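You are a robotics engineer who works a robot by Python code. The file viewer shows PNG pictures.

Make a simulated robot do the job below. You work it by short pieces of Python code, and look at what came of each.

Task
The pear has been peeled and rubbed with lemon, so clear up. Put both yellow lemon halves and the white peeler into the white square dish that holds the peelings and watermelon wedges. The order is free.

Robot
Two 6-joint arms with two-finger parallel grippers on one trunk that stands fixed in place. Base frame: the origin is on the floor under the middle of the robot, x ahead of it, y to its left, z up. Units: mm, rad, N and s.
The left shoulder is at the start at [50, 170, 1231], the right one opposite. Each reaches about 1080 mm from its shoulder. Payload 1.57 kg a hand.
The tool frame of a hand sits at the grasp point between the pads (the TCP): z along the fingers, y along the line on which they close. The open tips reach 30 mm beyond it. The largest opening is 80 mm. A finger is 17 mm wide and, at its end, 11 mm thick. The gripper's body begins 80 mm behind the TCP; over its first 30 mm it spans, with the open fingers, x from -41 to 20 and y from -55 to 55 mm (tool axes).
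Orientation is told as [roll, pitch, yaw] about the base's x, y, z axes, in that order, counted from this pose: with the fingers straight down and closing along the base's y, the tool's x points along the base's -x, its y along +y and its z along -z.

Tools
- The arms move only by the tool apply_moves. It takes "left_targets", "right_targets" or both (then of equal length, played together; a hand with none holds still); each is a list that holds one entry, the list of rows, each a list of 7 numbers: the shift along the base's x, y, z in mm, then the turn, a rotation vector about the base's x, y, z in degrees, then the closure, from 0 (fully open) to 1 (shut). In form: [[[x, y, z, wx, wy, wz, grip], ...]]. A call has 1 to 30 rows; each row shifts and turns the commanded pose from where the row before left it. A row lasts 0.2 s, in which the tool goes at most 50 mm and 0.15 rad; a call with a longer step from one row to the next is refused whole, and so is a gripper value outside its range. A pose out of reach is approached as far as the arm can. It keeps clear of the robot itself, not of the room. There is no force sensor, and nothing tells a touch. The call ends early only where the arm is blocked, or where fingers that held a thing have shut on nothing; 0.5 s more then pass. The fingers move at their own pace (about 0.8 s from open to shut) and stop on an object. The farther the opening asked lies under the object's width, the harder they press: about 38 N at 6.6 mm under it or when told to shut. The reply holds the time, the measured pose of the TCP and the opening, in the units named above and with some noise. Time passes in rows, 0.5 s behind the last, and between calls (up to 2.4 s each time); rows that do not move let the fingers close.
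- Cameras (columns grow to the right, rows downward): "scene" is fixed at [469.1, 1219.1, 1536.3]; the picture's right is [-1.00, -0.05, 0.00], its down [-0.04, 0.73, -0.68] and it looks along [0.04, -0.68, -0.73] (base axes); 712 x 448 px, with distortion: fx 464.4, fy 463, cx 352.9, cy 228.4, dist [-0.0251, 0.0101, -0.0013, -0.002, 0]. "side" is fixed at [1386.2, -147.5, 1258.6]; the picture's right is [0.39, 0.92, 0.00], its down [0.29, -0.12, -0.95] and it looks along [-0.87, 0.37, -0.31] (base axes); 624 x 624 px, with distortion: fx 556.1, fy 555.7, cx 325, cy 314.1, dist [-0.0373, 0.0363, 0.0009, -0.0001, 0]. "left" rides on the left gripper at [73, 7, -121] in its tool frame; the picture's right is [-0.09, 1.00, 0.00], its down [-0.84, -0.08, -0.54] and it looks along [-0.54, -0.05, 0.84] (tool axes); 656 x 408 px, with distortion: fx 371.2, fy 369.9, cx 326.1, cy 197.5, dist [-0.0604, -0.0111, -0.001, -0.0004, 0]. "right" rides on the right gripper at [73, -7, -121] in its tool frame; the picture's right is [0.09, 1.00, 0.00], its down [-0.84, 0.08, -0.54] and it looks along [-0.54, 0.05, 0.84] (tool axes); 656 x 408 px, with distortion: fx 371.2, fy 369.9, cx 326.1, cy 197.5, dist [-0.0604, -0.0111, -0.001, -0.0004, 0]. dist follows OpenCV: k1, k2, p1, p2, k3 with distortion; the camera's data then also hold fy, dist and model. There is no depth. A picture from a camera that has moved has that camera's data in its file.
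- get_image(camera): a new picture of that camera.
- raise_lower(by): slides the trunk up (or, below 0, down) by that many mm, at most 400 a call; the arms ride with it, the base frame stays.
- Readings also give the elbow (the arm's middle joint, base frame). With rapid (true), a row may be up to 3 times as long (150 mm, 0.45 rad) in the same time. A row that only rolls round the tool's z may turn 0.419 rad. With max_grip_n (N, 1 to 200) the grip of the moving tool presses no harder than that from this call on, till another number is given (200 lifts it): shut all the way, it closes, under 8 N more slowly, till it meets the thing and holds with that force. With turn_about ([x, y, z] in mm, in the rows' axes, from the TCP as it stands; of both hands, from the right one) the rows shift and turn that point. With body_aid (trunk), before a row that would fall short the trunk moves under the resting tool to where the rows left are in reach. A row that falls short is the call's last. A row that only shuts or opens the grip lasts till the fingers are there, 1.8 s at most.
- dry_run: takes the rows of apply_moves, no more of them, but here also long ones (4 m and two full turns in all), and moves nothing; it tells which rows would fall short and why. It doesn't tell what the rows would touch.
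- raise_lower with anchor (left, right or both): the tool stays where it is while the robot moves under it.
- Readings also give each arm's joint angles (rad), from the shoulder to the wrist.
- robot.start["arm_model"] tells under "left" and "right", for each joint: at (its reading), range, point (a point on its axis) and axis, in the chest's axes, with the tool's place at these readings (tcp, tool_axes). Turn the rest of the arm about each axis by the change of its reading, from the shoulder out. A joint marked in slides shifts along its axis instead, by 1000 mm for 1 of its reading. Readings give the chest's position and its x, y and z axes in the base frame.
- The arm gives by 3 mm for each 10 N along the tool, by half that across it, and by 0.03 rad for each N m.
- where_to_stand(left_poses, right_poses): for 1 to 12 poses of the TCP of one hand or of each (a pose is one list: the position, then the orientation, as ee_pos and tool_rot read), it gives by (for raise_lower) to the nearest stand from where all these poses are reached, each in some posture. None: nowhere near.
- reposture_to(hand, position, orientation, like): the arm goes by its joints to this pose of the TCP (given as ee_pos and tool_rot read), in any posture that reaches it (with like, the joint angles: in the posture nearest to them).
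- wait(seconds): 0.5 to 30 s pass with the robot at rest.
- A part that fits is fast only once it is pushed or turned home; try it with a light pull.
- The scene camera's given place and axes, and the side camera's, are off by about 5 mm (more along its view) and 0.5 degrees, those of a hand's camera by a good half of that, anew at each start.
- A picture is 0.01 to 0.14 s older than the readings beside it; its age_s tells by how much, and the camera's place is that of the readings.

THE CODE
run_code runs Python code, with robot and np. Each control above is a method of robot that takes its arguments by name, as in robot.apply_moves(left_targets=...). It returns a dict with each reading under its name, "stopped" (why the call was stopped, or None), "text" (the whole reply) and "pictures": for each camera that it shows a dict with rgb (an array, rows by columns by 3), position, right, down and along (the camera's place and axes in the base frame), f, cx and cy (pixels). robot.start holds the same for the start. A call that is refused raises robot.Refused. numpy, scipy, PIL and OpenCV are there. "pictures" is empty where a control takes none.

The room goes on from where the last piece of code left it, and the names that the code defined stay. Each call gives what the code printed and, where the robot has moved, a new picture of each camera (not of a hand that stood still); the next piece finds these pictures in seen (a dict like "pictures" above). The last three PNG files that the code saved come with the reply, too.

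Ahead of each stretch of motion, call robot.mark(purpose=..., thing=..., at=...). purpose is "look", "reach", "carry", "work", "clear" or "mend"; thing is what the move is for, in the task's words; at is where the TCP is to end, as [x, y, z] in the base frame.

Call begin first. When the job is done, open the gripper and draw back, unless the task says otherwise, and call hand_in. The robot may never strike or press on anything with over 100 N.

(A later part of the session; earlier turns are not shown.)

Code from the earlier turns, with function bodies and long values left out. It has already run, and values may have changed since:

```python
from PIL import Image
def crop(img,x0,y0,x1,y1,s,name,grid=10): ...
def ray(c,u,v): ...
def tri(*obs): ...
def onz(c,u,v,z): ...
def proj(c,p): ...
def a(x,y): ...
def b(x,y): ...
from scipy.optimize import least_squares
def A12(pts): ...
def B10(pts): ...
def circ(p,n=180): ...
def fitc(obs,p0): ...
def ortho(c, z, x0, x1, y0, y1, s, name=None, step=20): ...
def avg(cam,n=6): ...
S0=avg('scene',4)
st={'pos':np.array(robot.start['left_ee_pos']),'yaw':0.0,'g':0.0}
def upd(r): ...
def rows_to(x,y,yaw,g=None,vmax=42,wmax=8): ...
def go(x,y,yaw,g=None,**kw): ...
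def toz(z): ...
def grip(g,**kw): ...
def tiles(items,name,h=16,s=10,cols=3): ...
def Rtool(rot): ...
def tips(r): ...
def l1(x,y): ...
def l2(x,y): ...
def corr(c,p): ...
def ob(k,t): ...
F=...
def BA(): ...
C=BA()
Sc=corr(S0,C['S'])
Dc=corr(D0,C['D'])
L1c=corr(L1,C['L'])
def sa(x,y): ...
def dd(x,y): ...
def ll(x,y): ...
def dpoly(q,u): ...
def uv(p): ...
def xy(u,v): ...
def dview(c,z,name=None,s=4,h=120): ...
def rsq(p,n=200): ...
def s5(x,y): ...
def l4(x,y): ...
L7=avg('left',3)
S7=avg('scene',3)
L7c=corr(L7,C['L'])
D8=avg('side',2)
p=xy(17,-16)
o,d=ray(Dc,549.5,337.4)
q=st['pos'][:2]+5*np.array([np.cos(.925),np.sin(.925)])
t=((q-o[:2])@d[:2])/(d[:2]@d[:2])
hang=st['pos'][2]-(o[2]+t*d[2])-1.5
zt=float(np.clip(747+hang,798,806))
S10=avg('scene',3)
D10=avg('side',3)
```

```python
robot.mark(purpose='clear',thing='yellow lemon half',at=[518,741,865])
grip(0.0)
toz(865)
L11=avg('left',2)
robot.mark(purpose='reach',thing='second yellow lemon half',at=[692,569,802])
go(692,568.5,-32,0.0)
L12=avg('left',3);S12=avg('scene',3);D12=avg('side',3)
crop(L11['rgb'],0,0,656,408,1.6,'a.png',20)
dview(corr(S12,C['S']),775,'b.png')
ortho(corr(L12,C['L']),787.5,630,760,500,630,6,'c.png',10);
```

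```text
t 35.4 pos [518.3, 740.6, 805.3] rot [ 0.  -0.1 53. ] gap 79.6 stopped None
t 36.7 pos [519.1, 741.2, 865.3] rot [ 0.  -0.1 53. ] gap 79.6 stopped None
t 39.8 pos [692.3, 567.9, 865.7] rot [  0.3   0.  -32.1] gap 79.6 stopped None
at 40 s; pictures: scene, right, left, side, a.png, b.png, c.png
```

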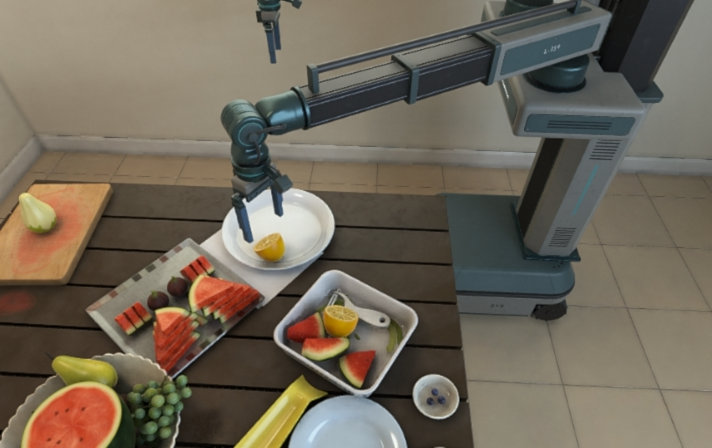

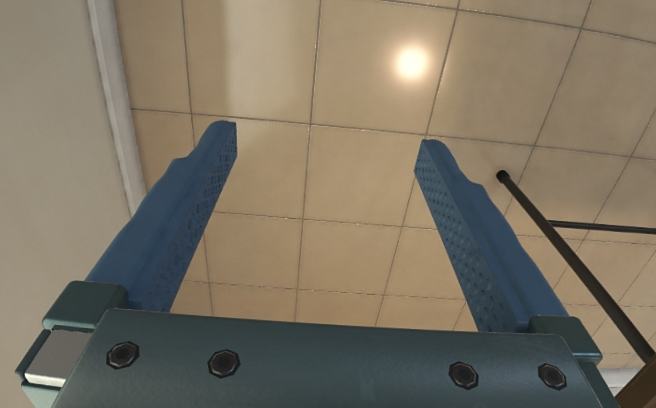

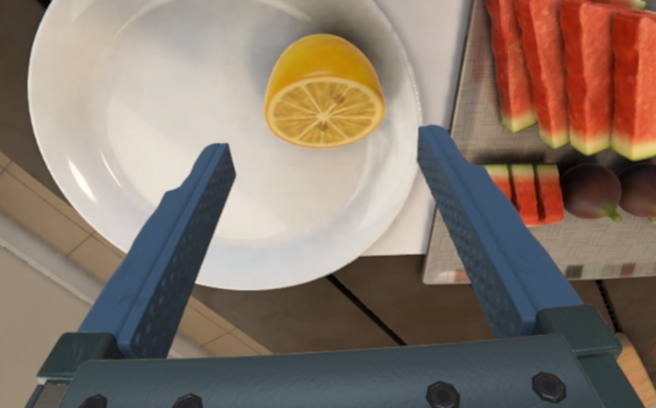

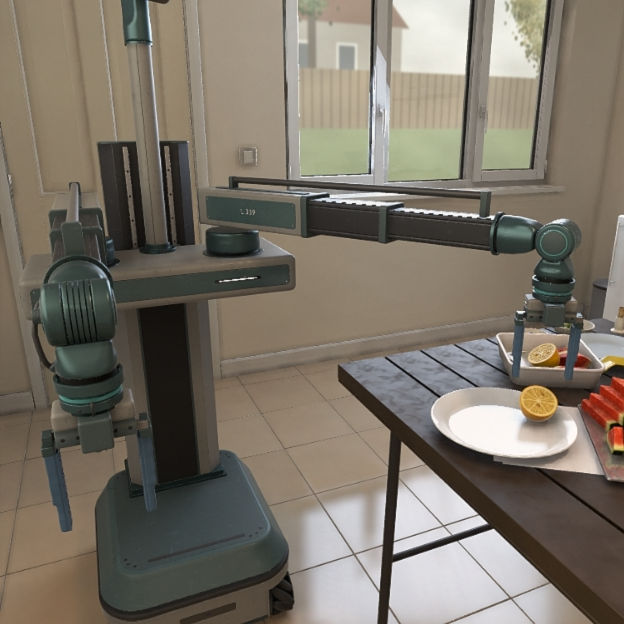

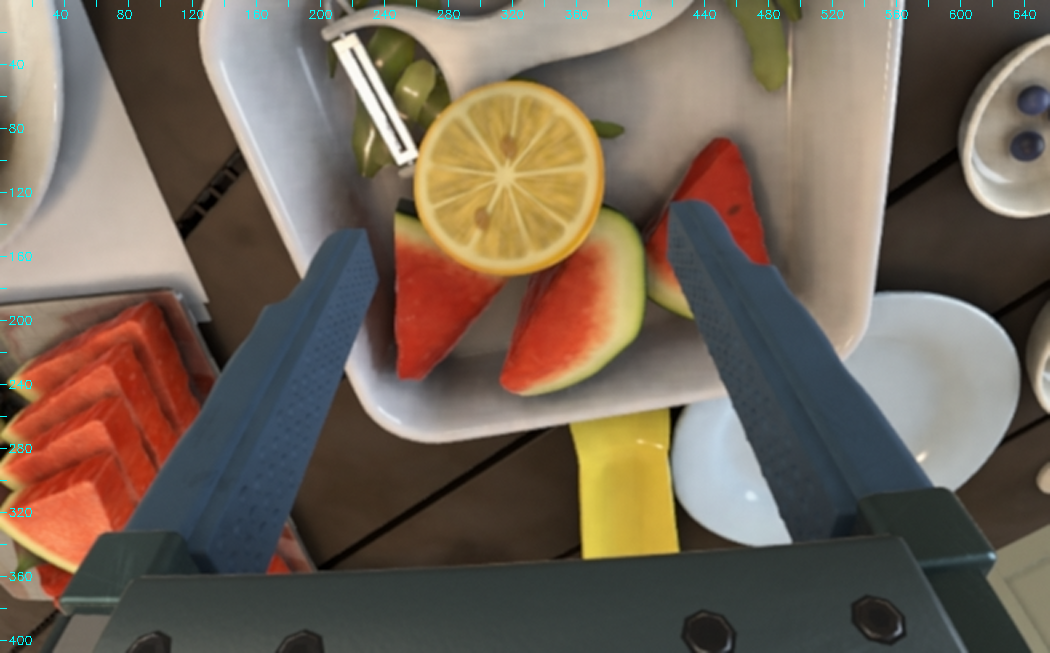

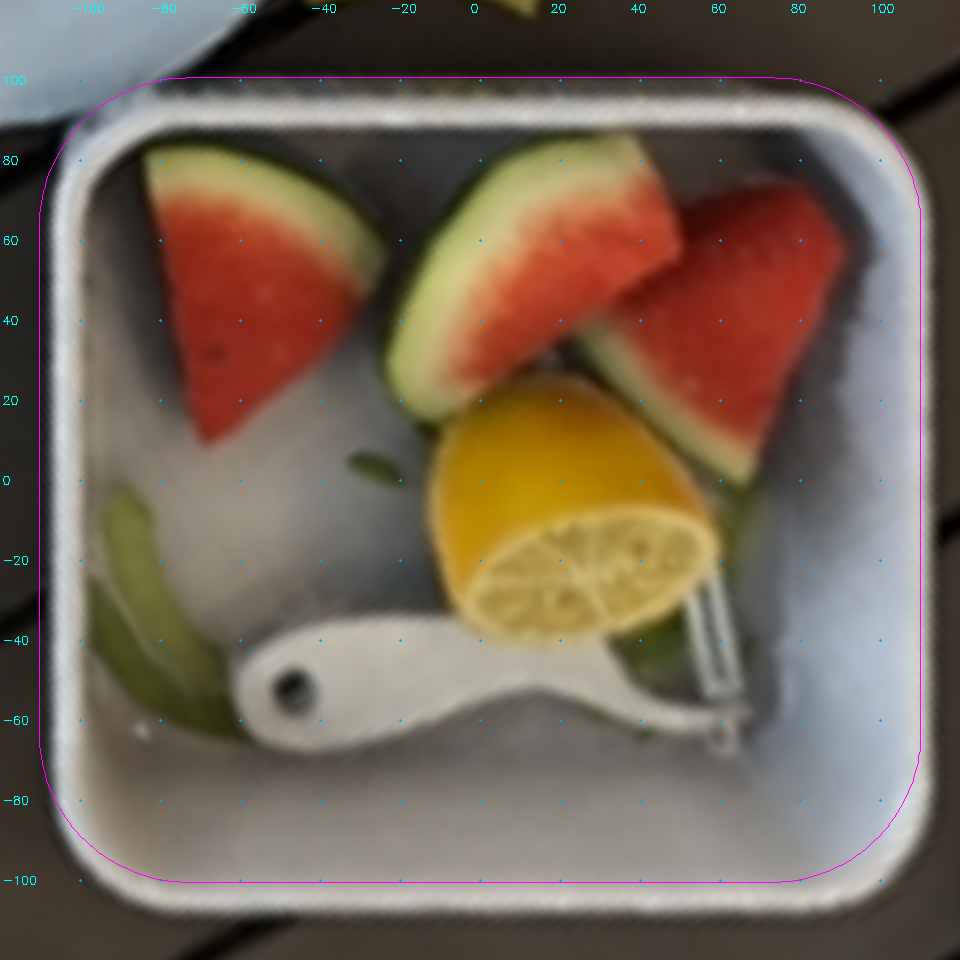

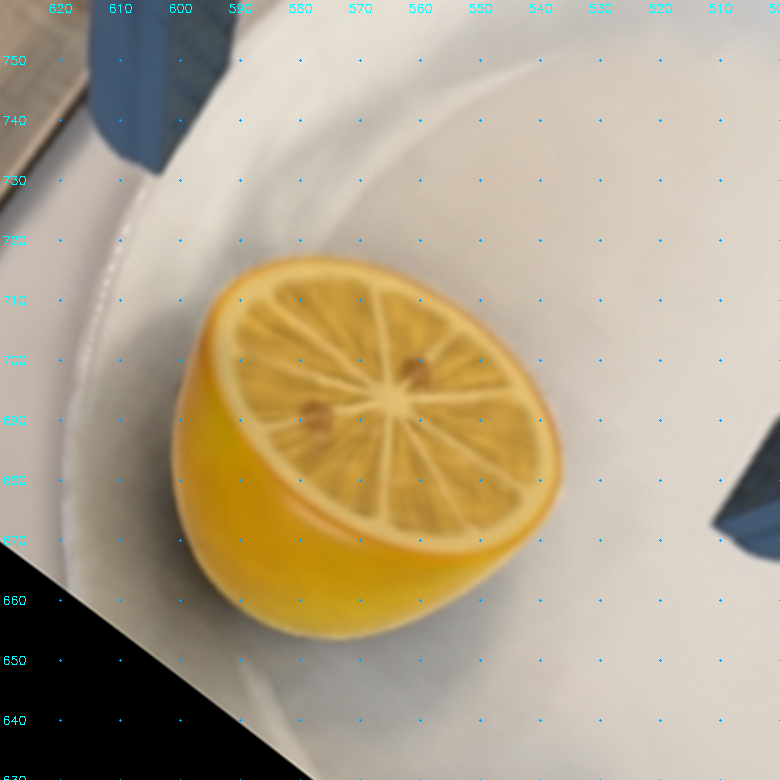

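```python
L12c=corr(L12,C['L'])
def db(x,y): return (Dc,390+x/4-.5,300+y/4-.5)
pr=[sa(48,245),sa(290,70),sa(499,222),sa(260,398),sa(100,140),sa(430,110),db(163,455),db(380,349),db(748,525),db(530,631),(L12c,27,90),(L12c,250,290),(L12c,415,80),(L12c,80,213),(L12c,370,247),(L7c,545,100),(L7c,170,130),(L7c,420,286)]
def cr(p):
    th=np.linspace(0,2*np.pi,200);return np.c_[p[0]+p[3]*np.cos(th),p[1]+p[3]*np.sin(th),np.full(200,p[2])]
s=least_squares(lambda p:[dpoly(proj(c,cr(p)),np.array([u,v])) for c,u,v in pr],[685,495,765,128],loss='soft_l1');print(s.x,s.fun.round(1))
print([np.linalg.norm(t[:2]-s.x[:2]) for t in tips(st['r'])])
L11c=corr(L11,C['L'])
q=np.r_[xy(26,-24),775];u_=proj(Sc,q)[0]
p,e=tri((L11c,505/1.6-.5,175/1.6-.5),(Sc,*u_));print(p,e,uv(p))
dview(L11c,756,'a.png');
```

```text
[683.18032237 493.14843225 763.36935552 127.59129049] [0.3 0.  0.2 0.6 0.8 1.4 0.5 0.5 0.1 1.6 1.  0.3 0.8 0.7 0.  0.3 0.  1.5]
[np.float64(40.001329711417746), np.float64(117.07970731874414)]
[522.1 737.  788.1] [1.2, 1.2] [ 22.3 -17. ]
at 40 s; pictures: a.png
```

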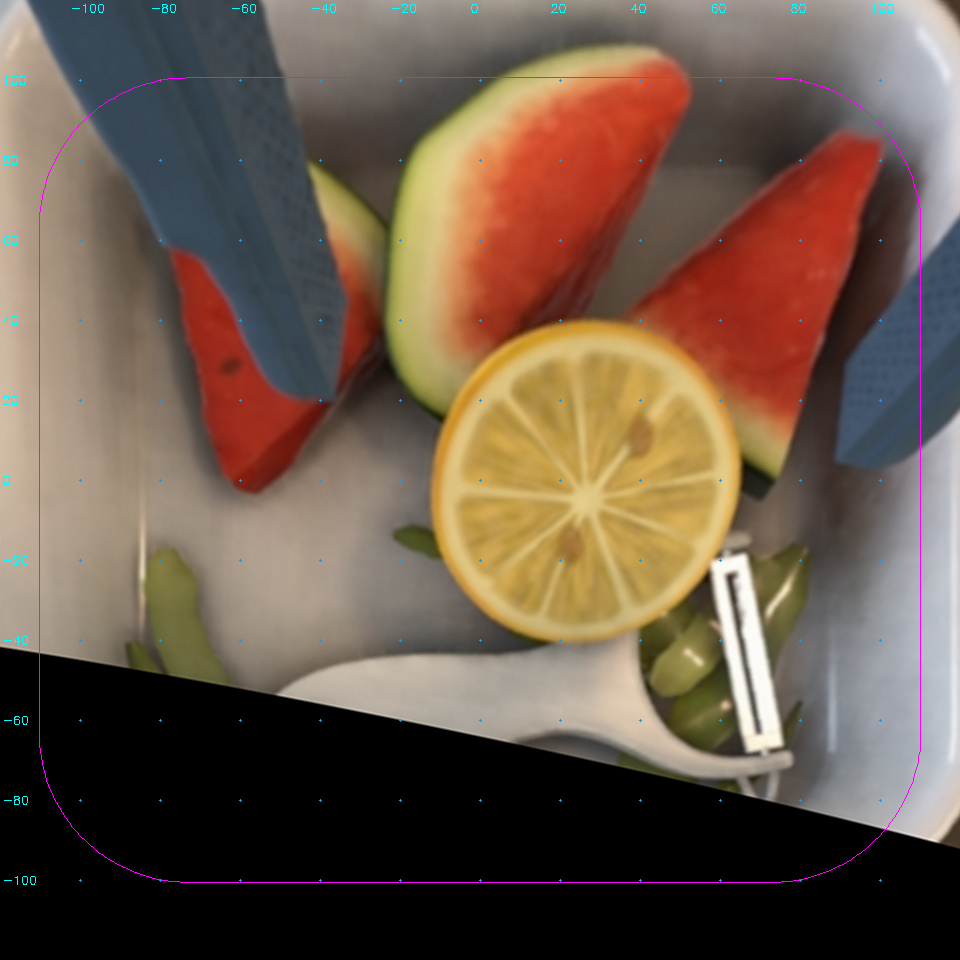

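```python
toz(801.5)
grip(1.0,max_grip_n=15)
D13=avg('side',2)
crop(D13['rgb'],470,345,600,445,8,'a.png',5)
```

```text
t 41.1 pos [691.7, 568.2, 801.8] rot [  0.2   0.1 -32. ] gap 79.6 stopped None
t 42.9 pos [691.7, 567.9, 801.8] rot [ -0.1   0.1 -31.9] gap 61.8 stopped None
at 43 s; pictures: scene, right, left, side, a.png
```

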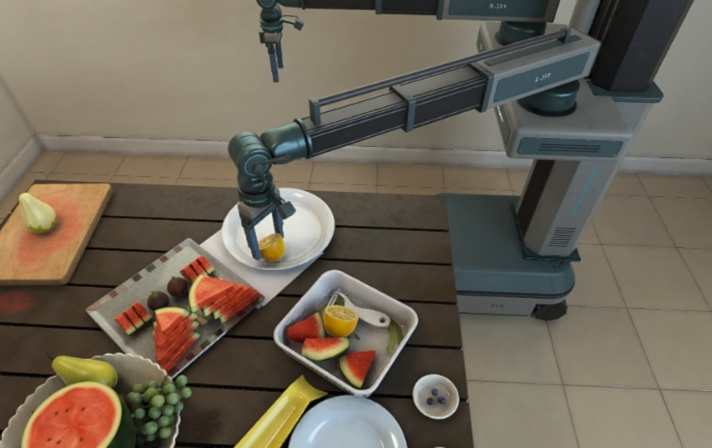

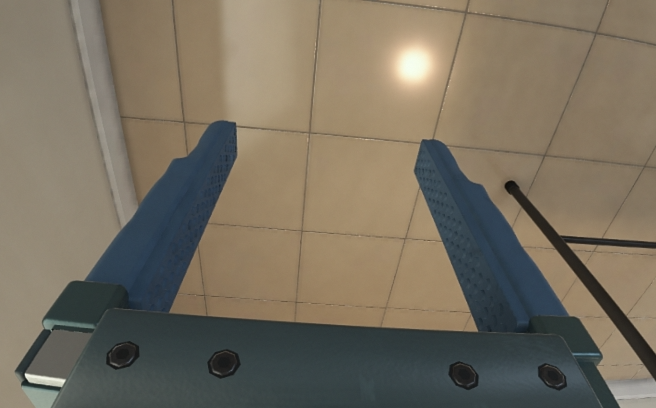

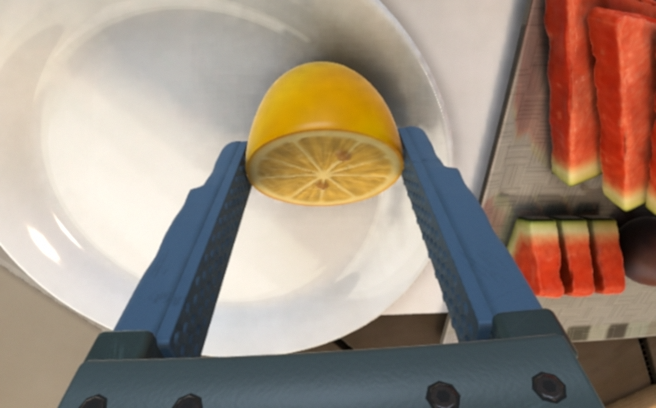

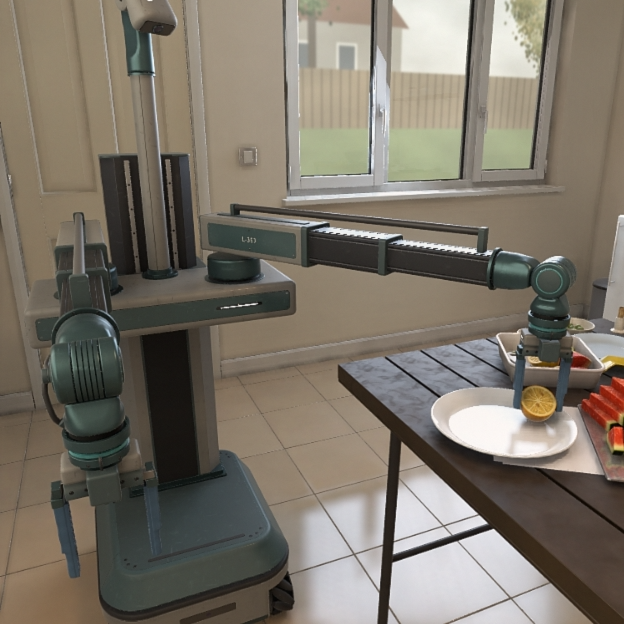

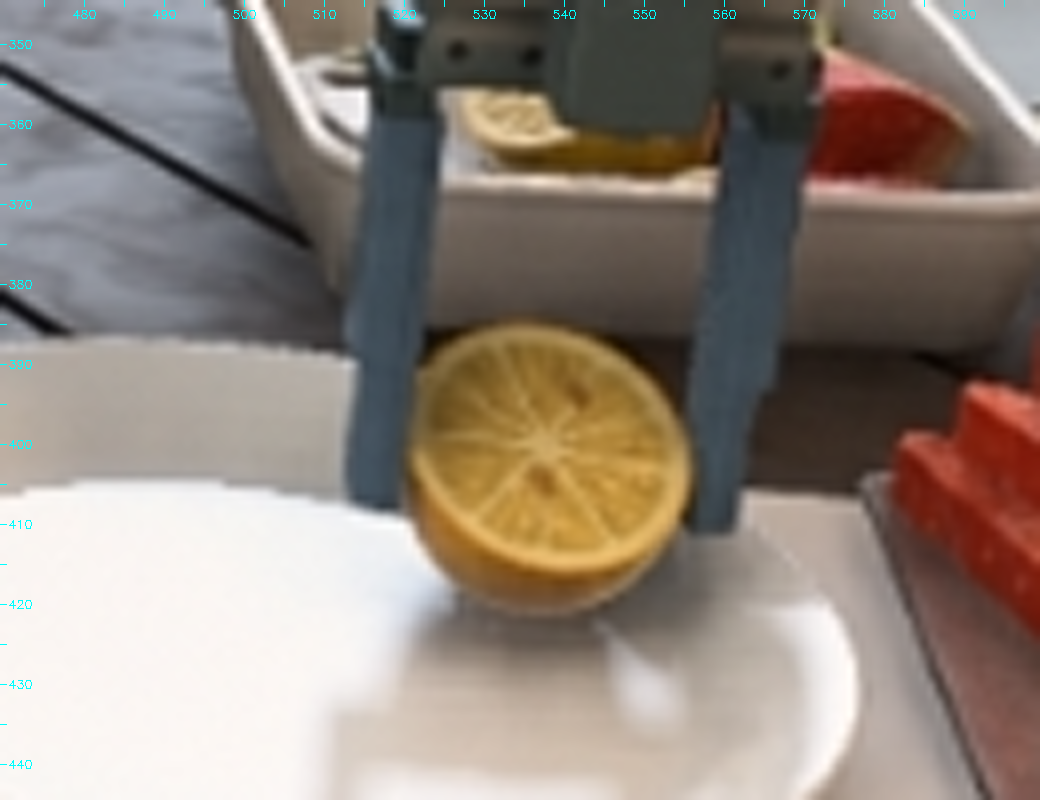

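```python
p=xy(-53,-28);print(p)
robot.mark(purpose='carry',thing='second yellow lemon half',at=[float(p[0]),float(p[1]),802])
toz(885)
if st['r']['left_finger_gap']>55:
    r=go(p[0],p[1],-30,vmax=38)
    L14=avg('left',3);S14=avg('scene',3);D14=avg('side',3)
    crop(D14['rgb'],485,280,615,392,8,'a.png',5)
    crop(S14['rgb'],260,230,430,405,5,'c.png',10)
    print(uv(st['pos']))
```

```text
[451.45503295 765.20544585]
t 44.4 pos [692.8, 569.6, 884.5] rot [ -0.1   0.1 -31.9] gap 61.6 stopped None
t 46.9 pos [449.9, 764.6, 885.7] rot [  0.2   0.  -30.5] gap 61.6 stopped None
[-54.  -29.3]
at 47 s; pictures: scene, right, left, side, a.png, c.png
```

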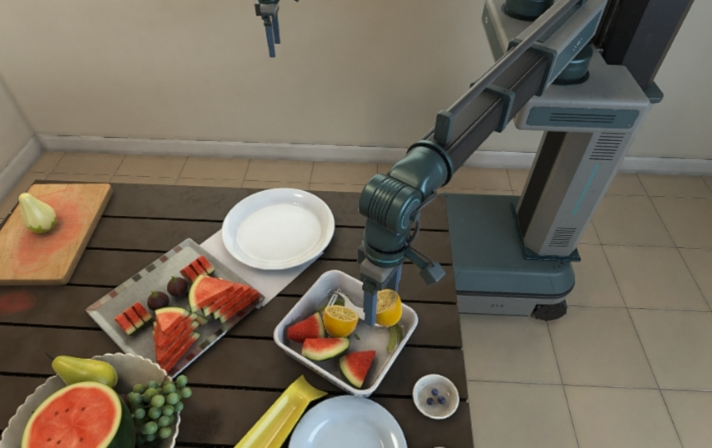

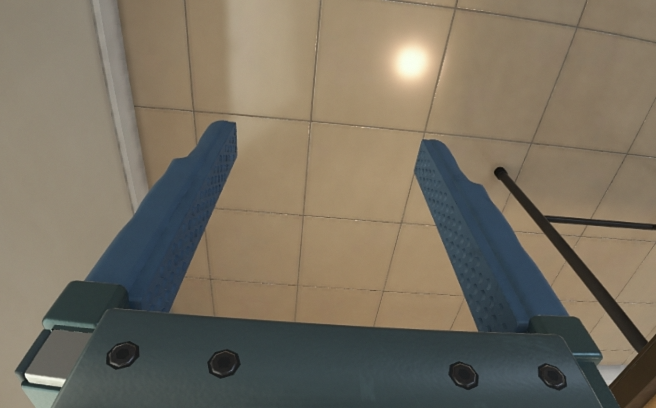

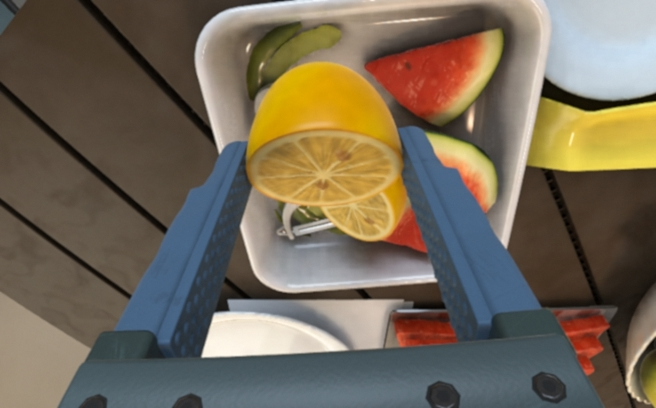

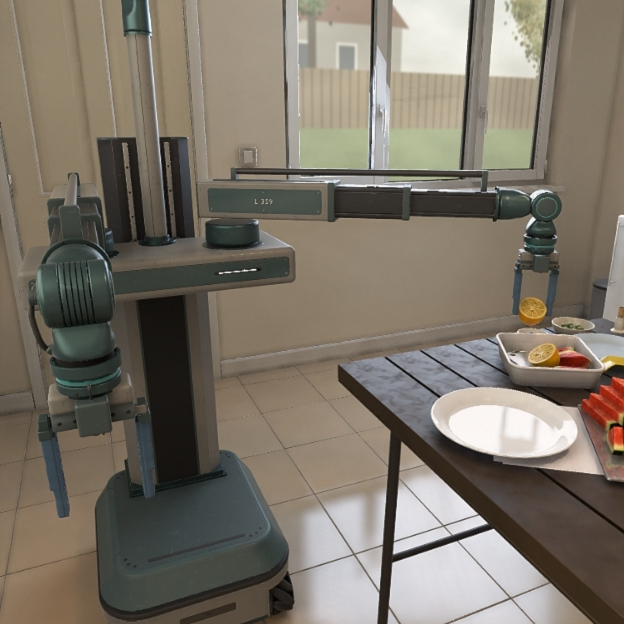

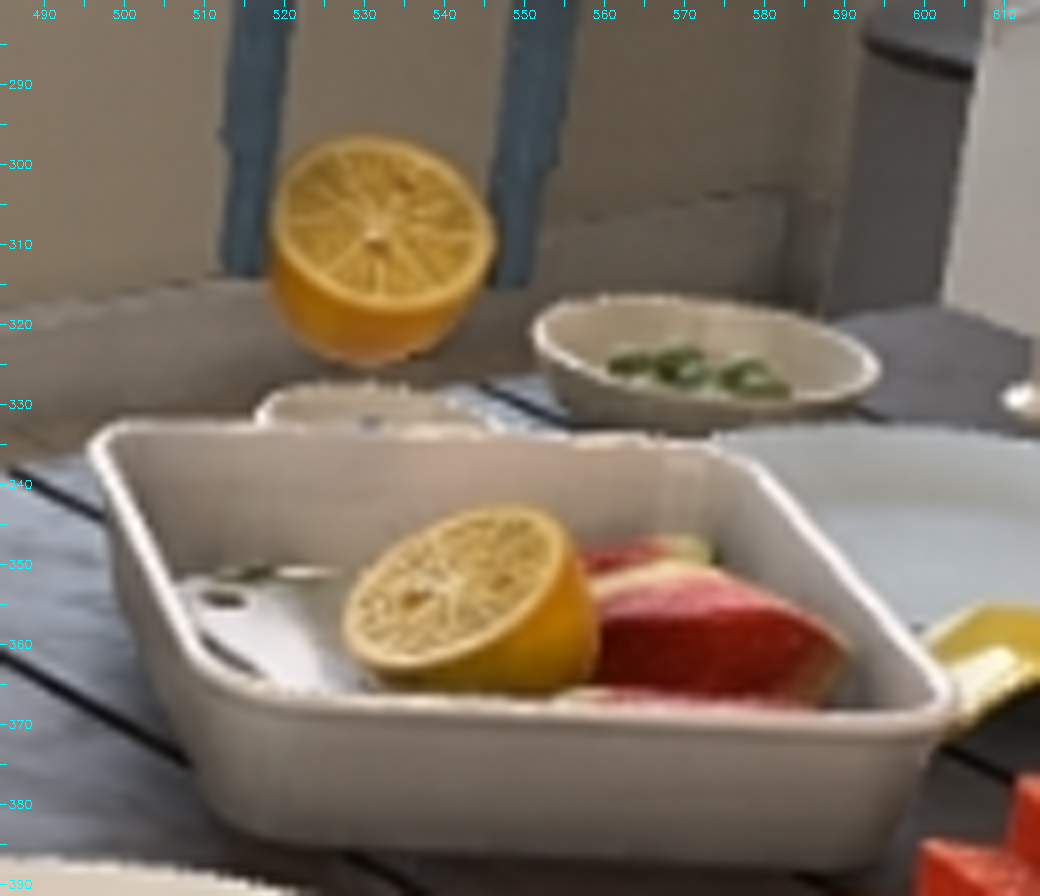

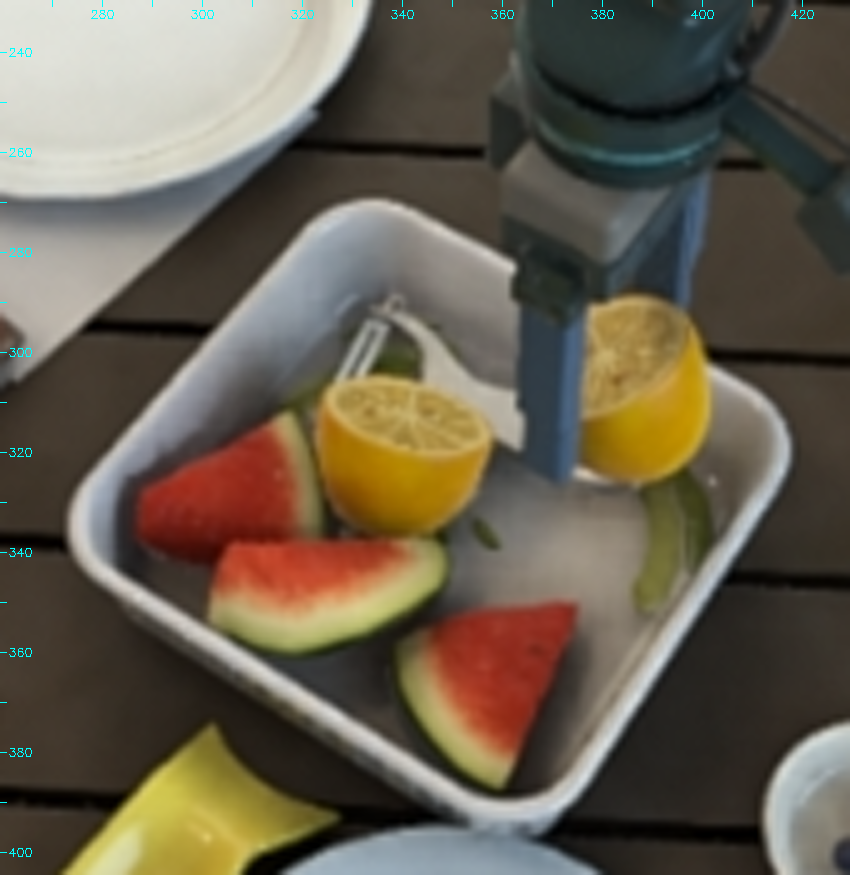

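```python
toz(802.5)
L15=avg('left',2);S15=avg('scene',3);D15=avg('side',3)
crop(D15['rgb'],485,300,615,392,8,'a.png',5)
crop(S15['rgb'],260,230,430,405,5,'c.png',10)
```

```text
t 48.3 pos [451.5, 763.6, 801.2] rot [  0.2   0.  -30.5] gap 61.6 stopped None
at 50 s; pictures: scene, right, left, side, a.png, c.png
```

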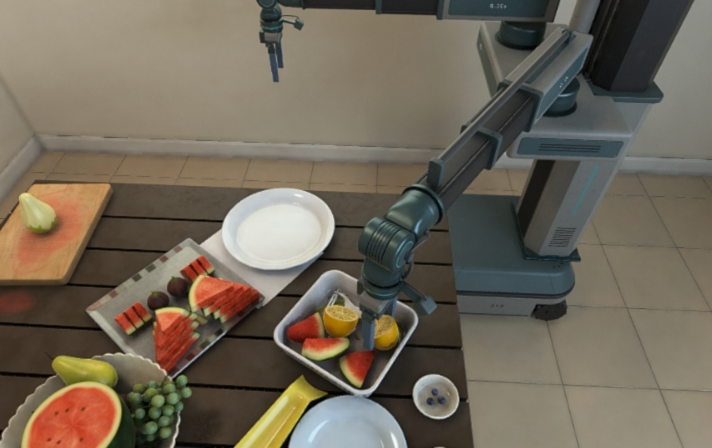

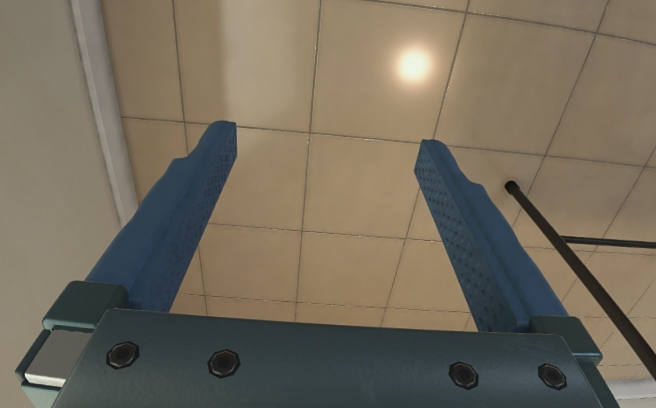

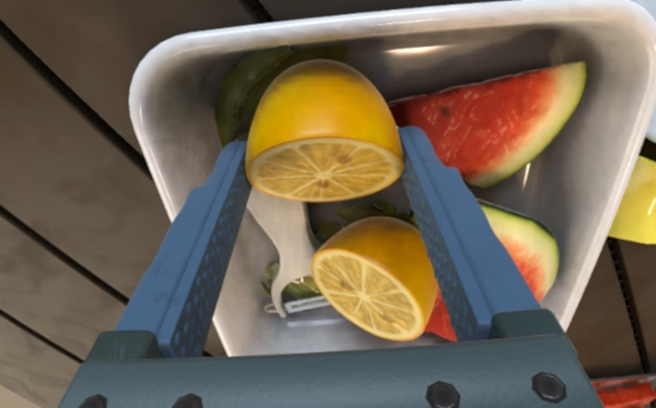

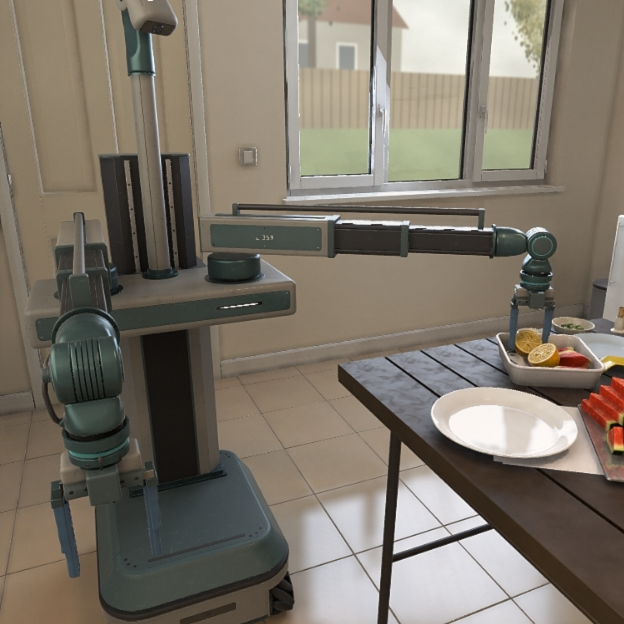

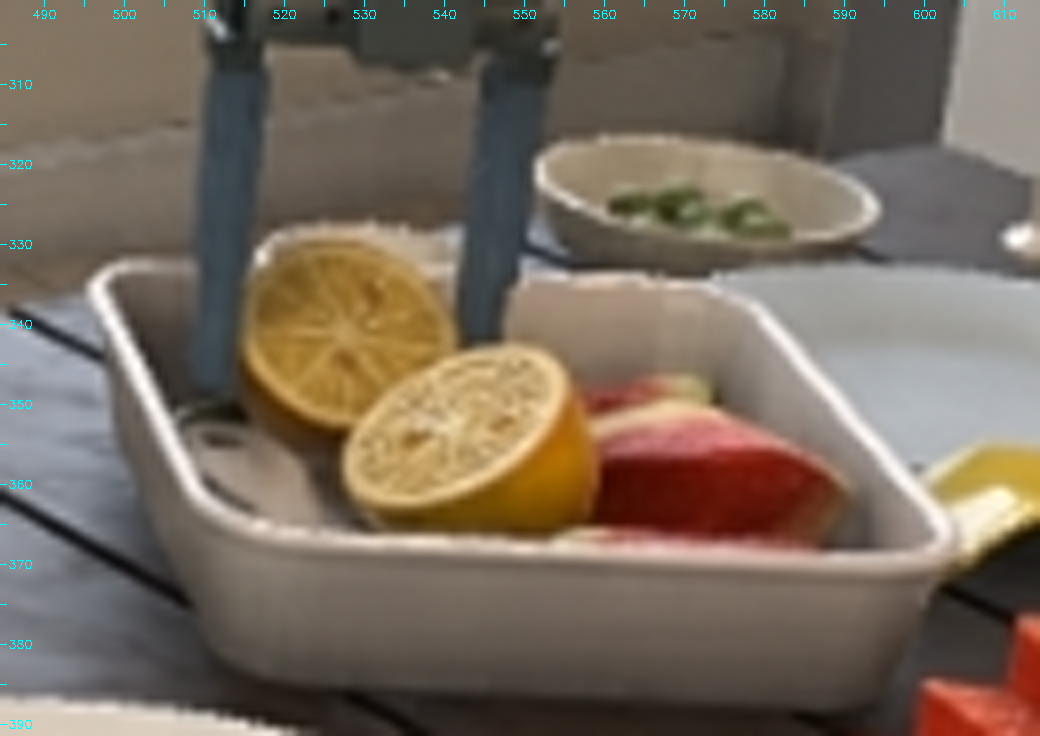

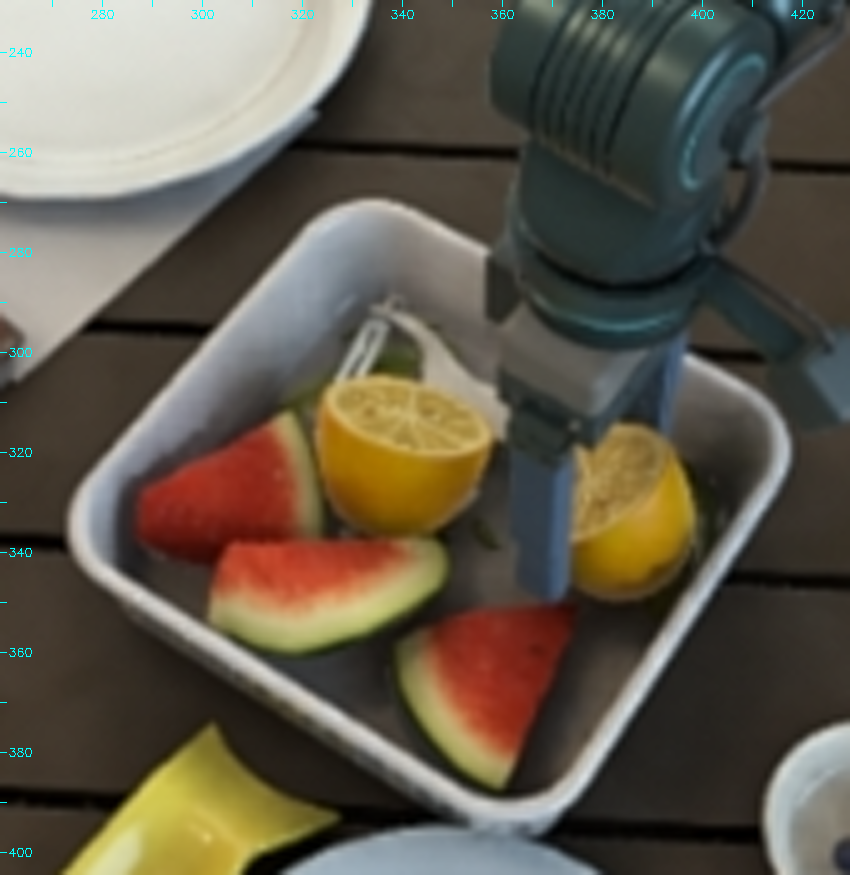

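```python
robot.mark(purpose='clear',thing='second yellow lemon half',at=[451,764,980])
grip(0.0)
toz(980)
S16=avg('scene',4);D16=avg('side',4);L16=avg('left',2)
crop(D16['rgb'],485,300,615,392,8,'a.png',5)
crop(S16['rgb'],260,230,430,405,5,'c.png',10)
df=np.abs(S16['rgb'].astype(int)-S0['rgb'].astype(int)).max(2)
Image.fromarray(np.clip(df*4,0,255).astype('u1')).save('b.png')
```

```text
t 51.4 pos [451.0, 763.9, 801.4] rot [  0.1   0.  -30.5] gap 80.0 stopped None
t 54.2 pos [450.4, 763.6, 979.4] rot [  0.1   0.  -30.5] gap 80.0 stopped None
at 54 s; pictures: scene, right, left, side, a.png, c.png, b.png
```

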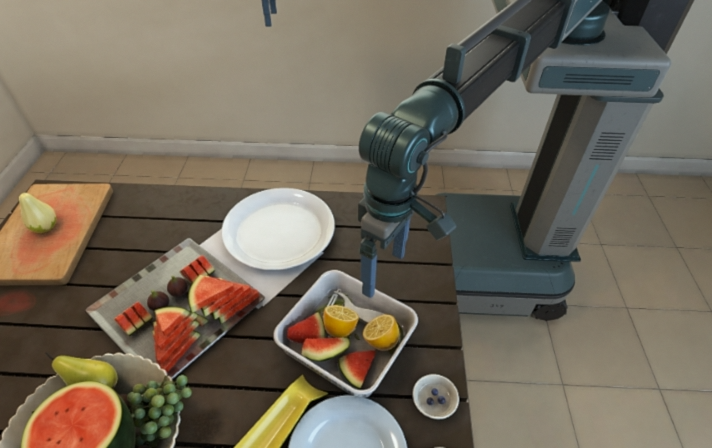

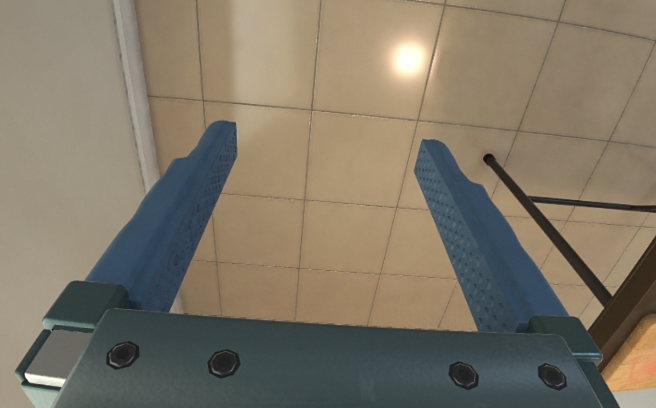

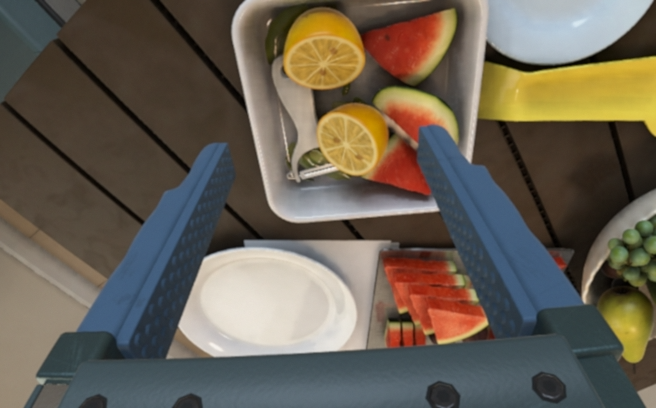

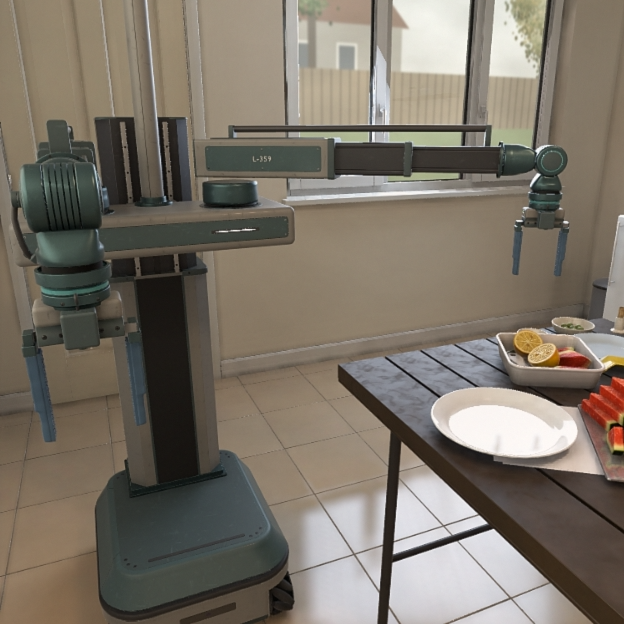

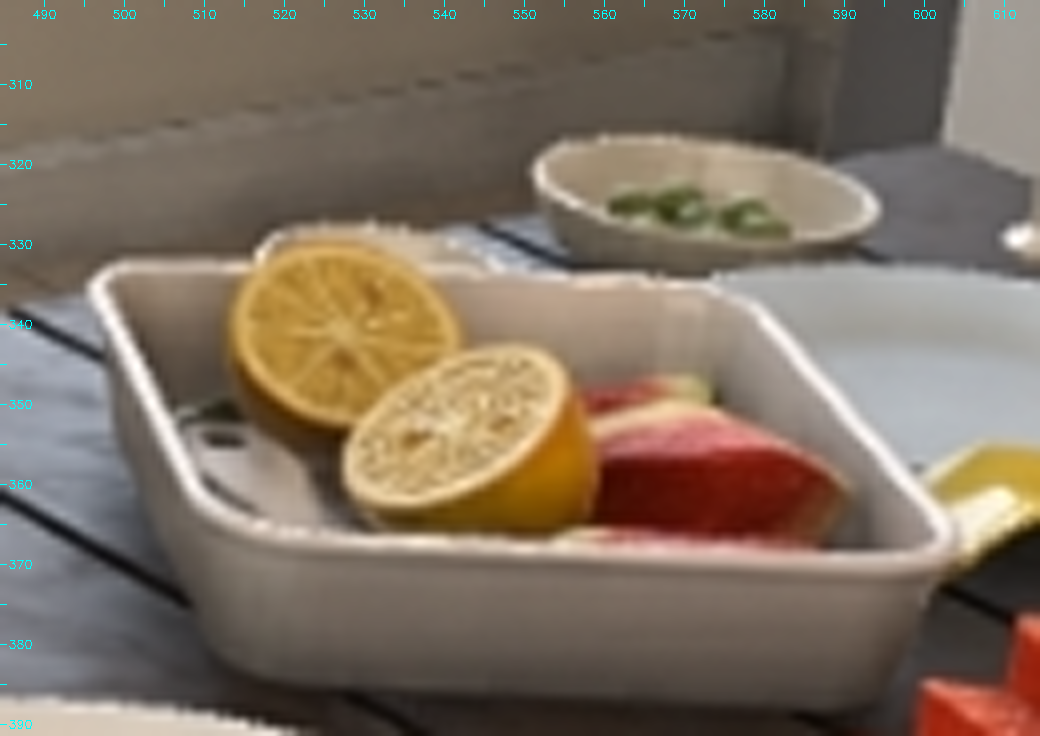

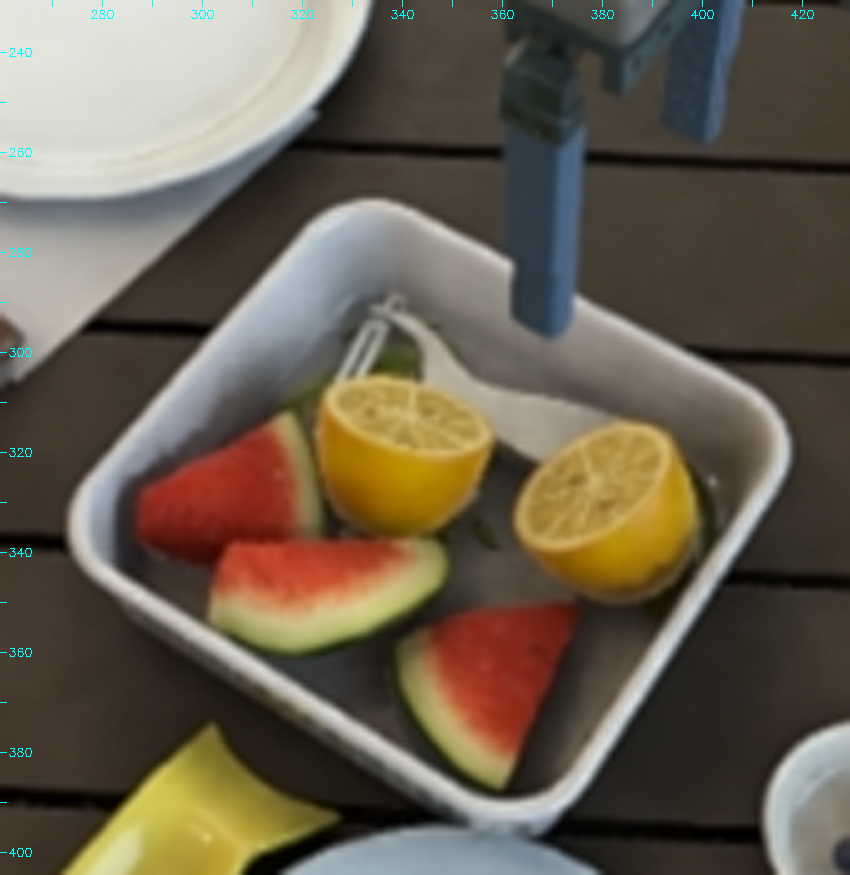

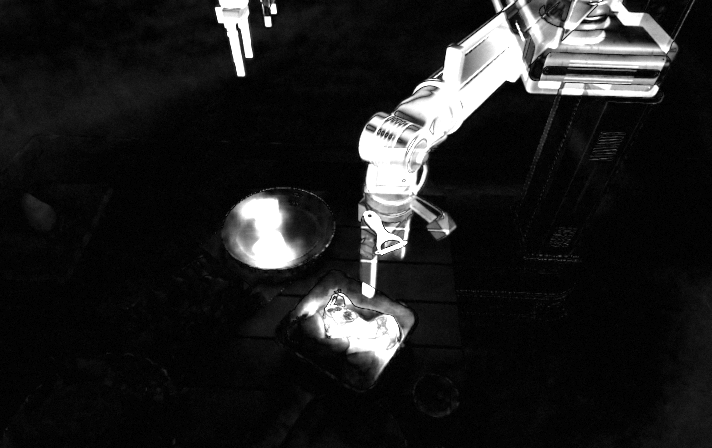

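Request:
hand_in()

```text
Handed in.
```

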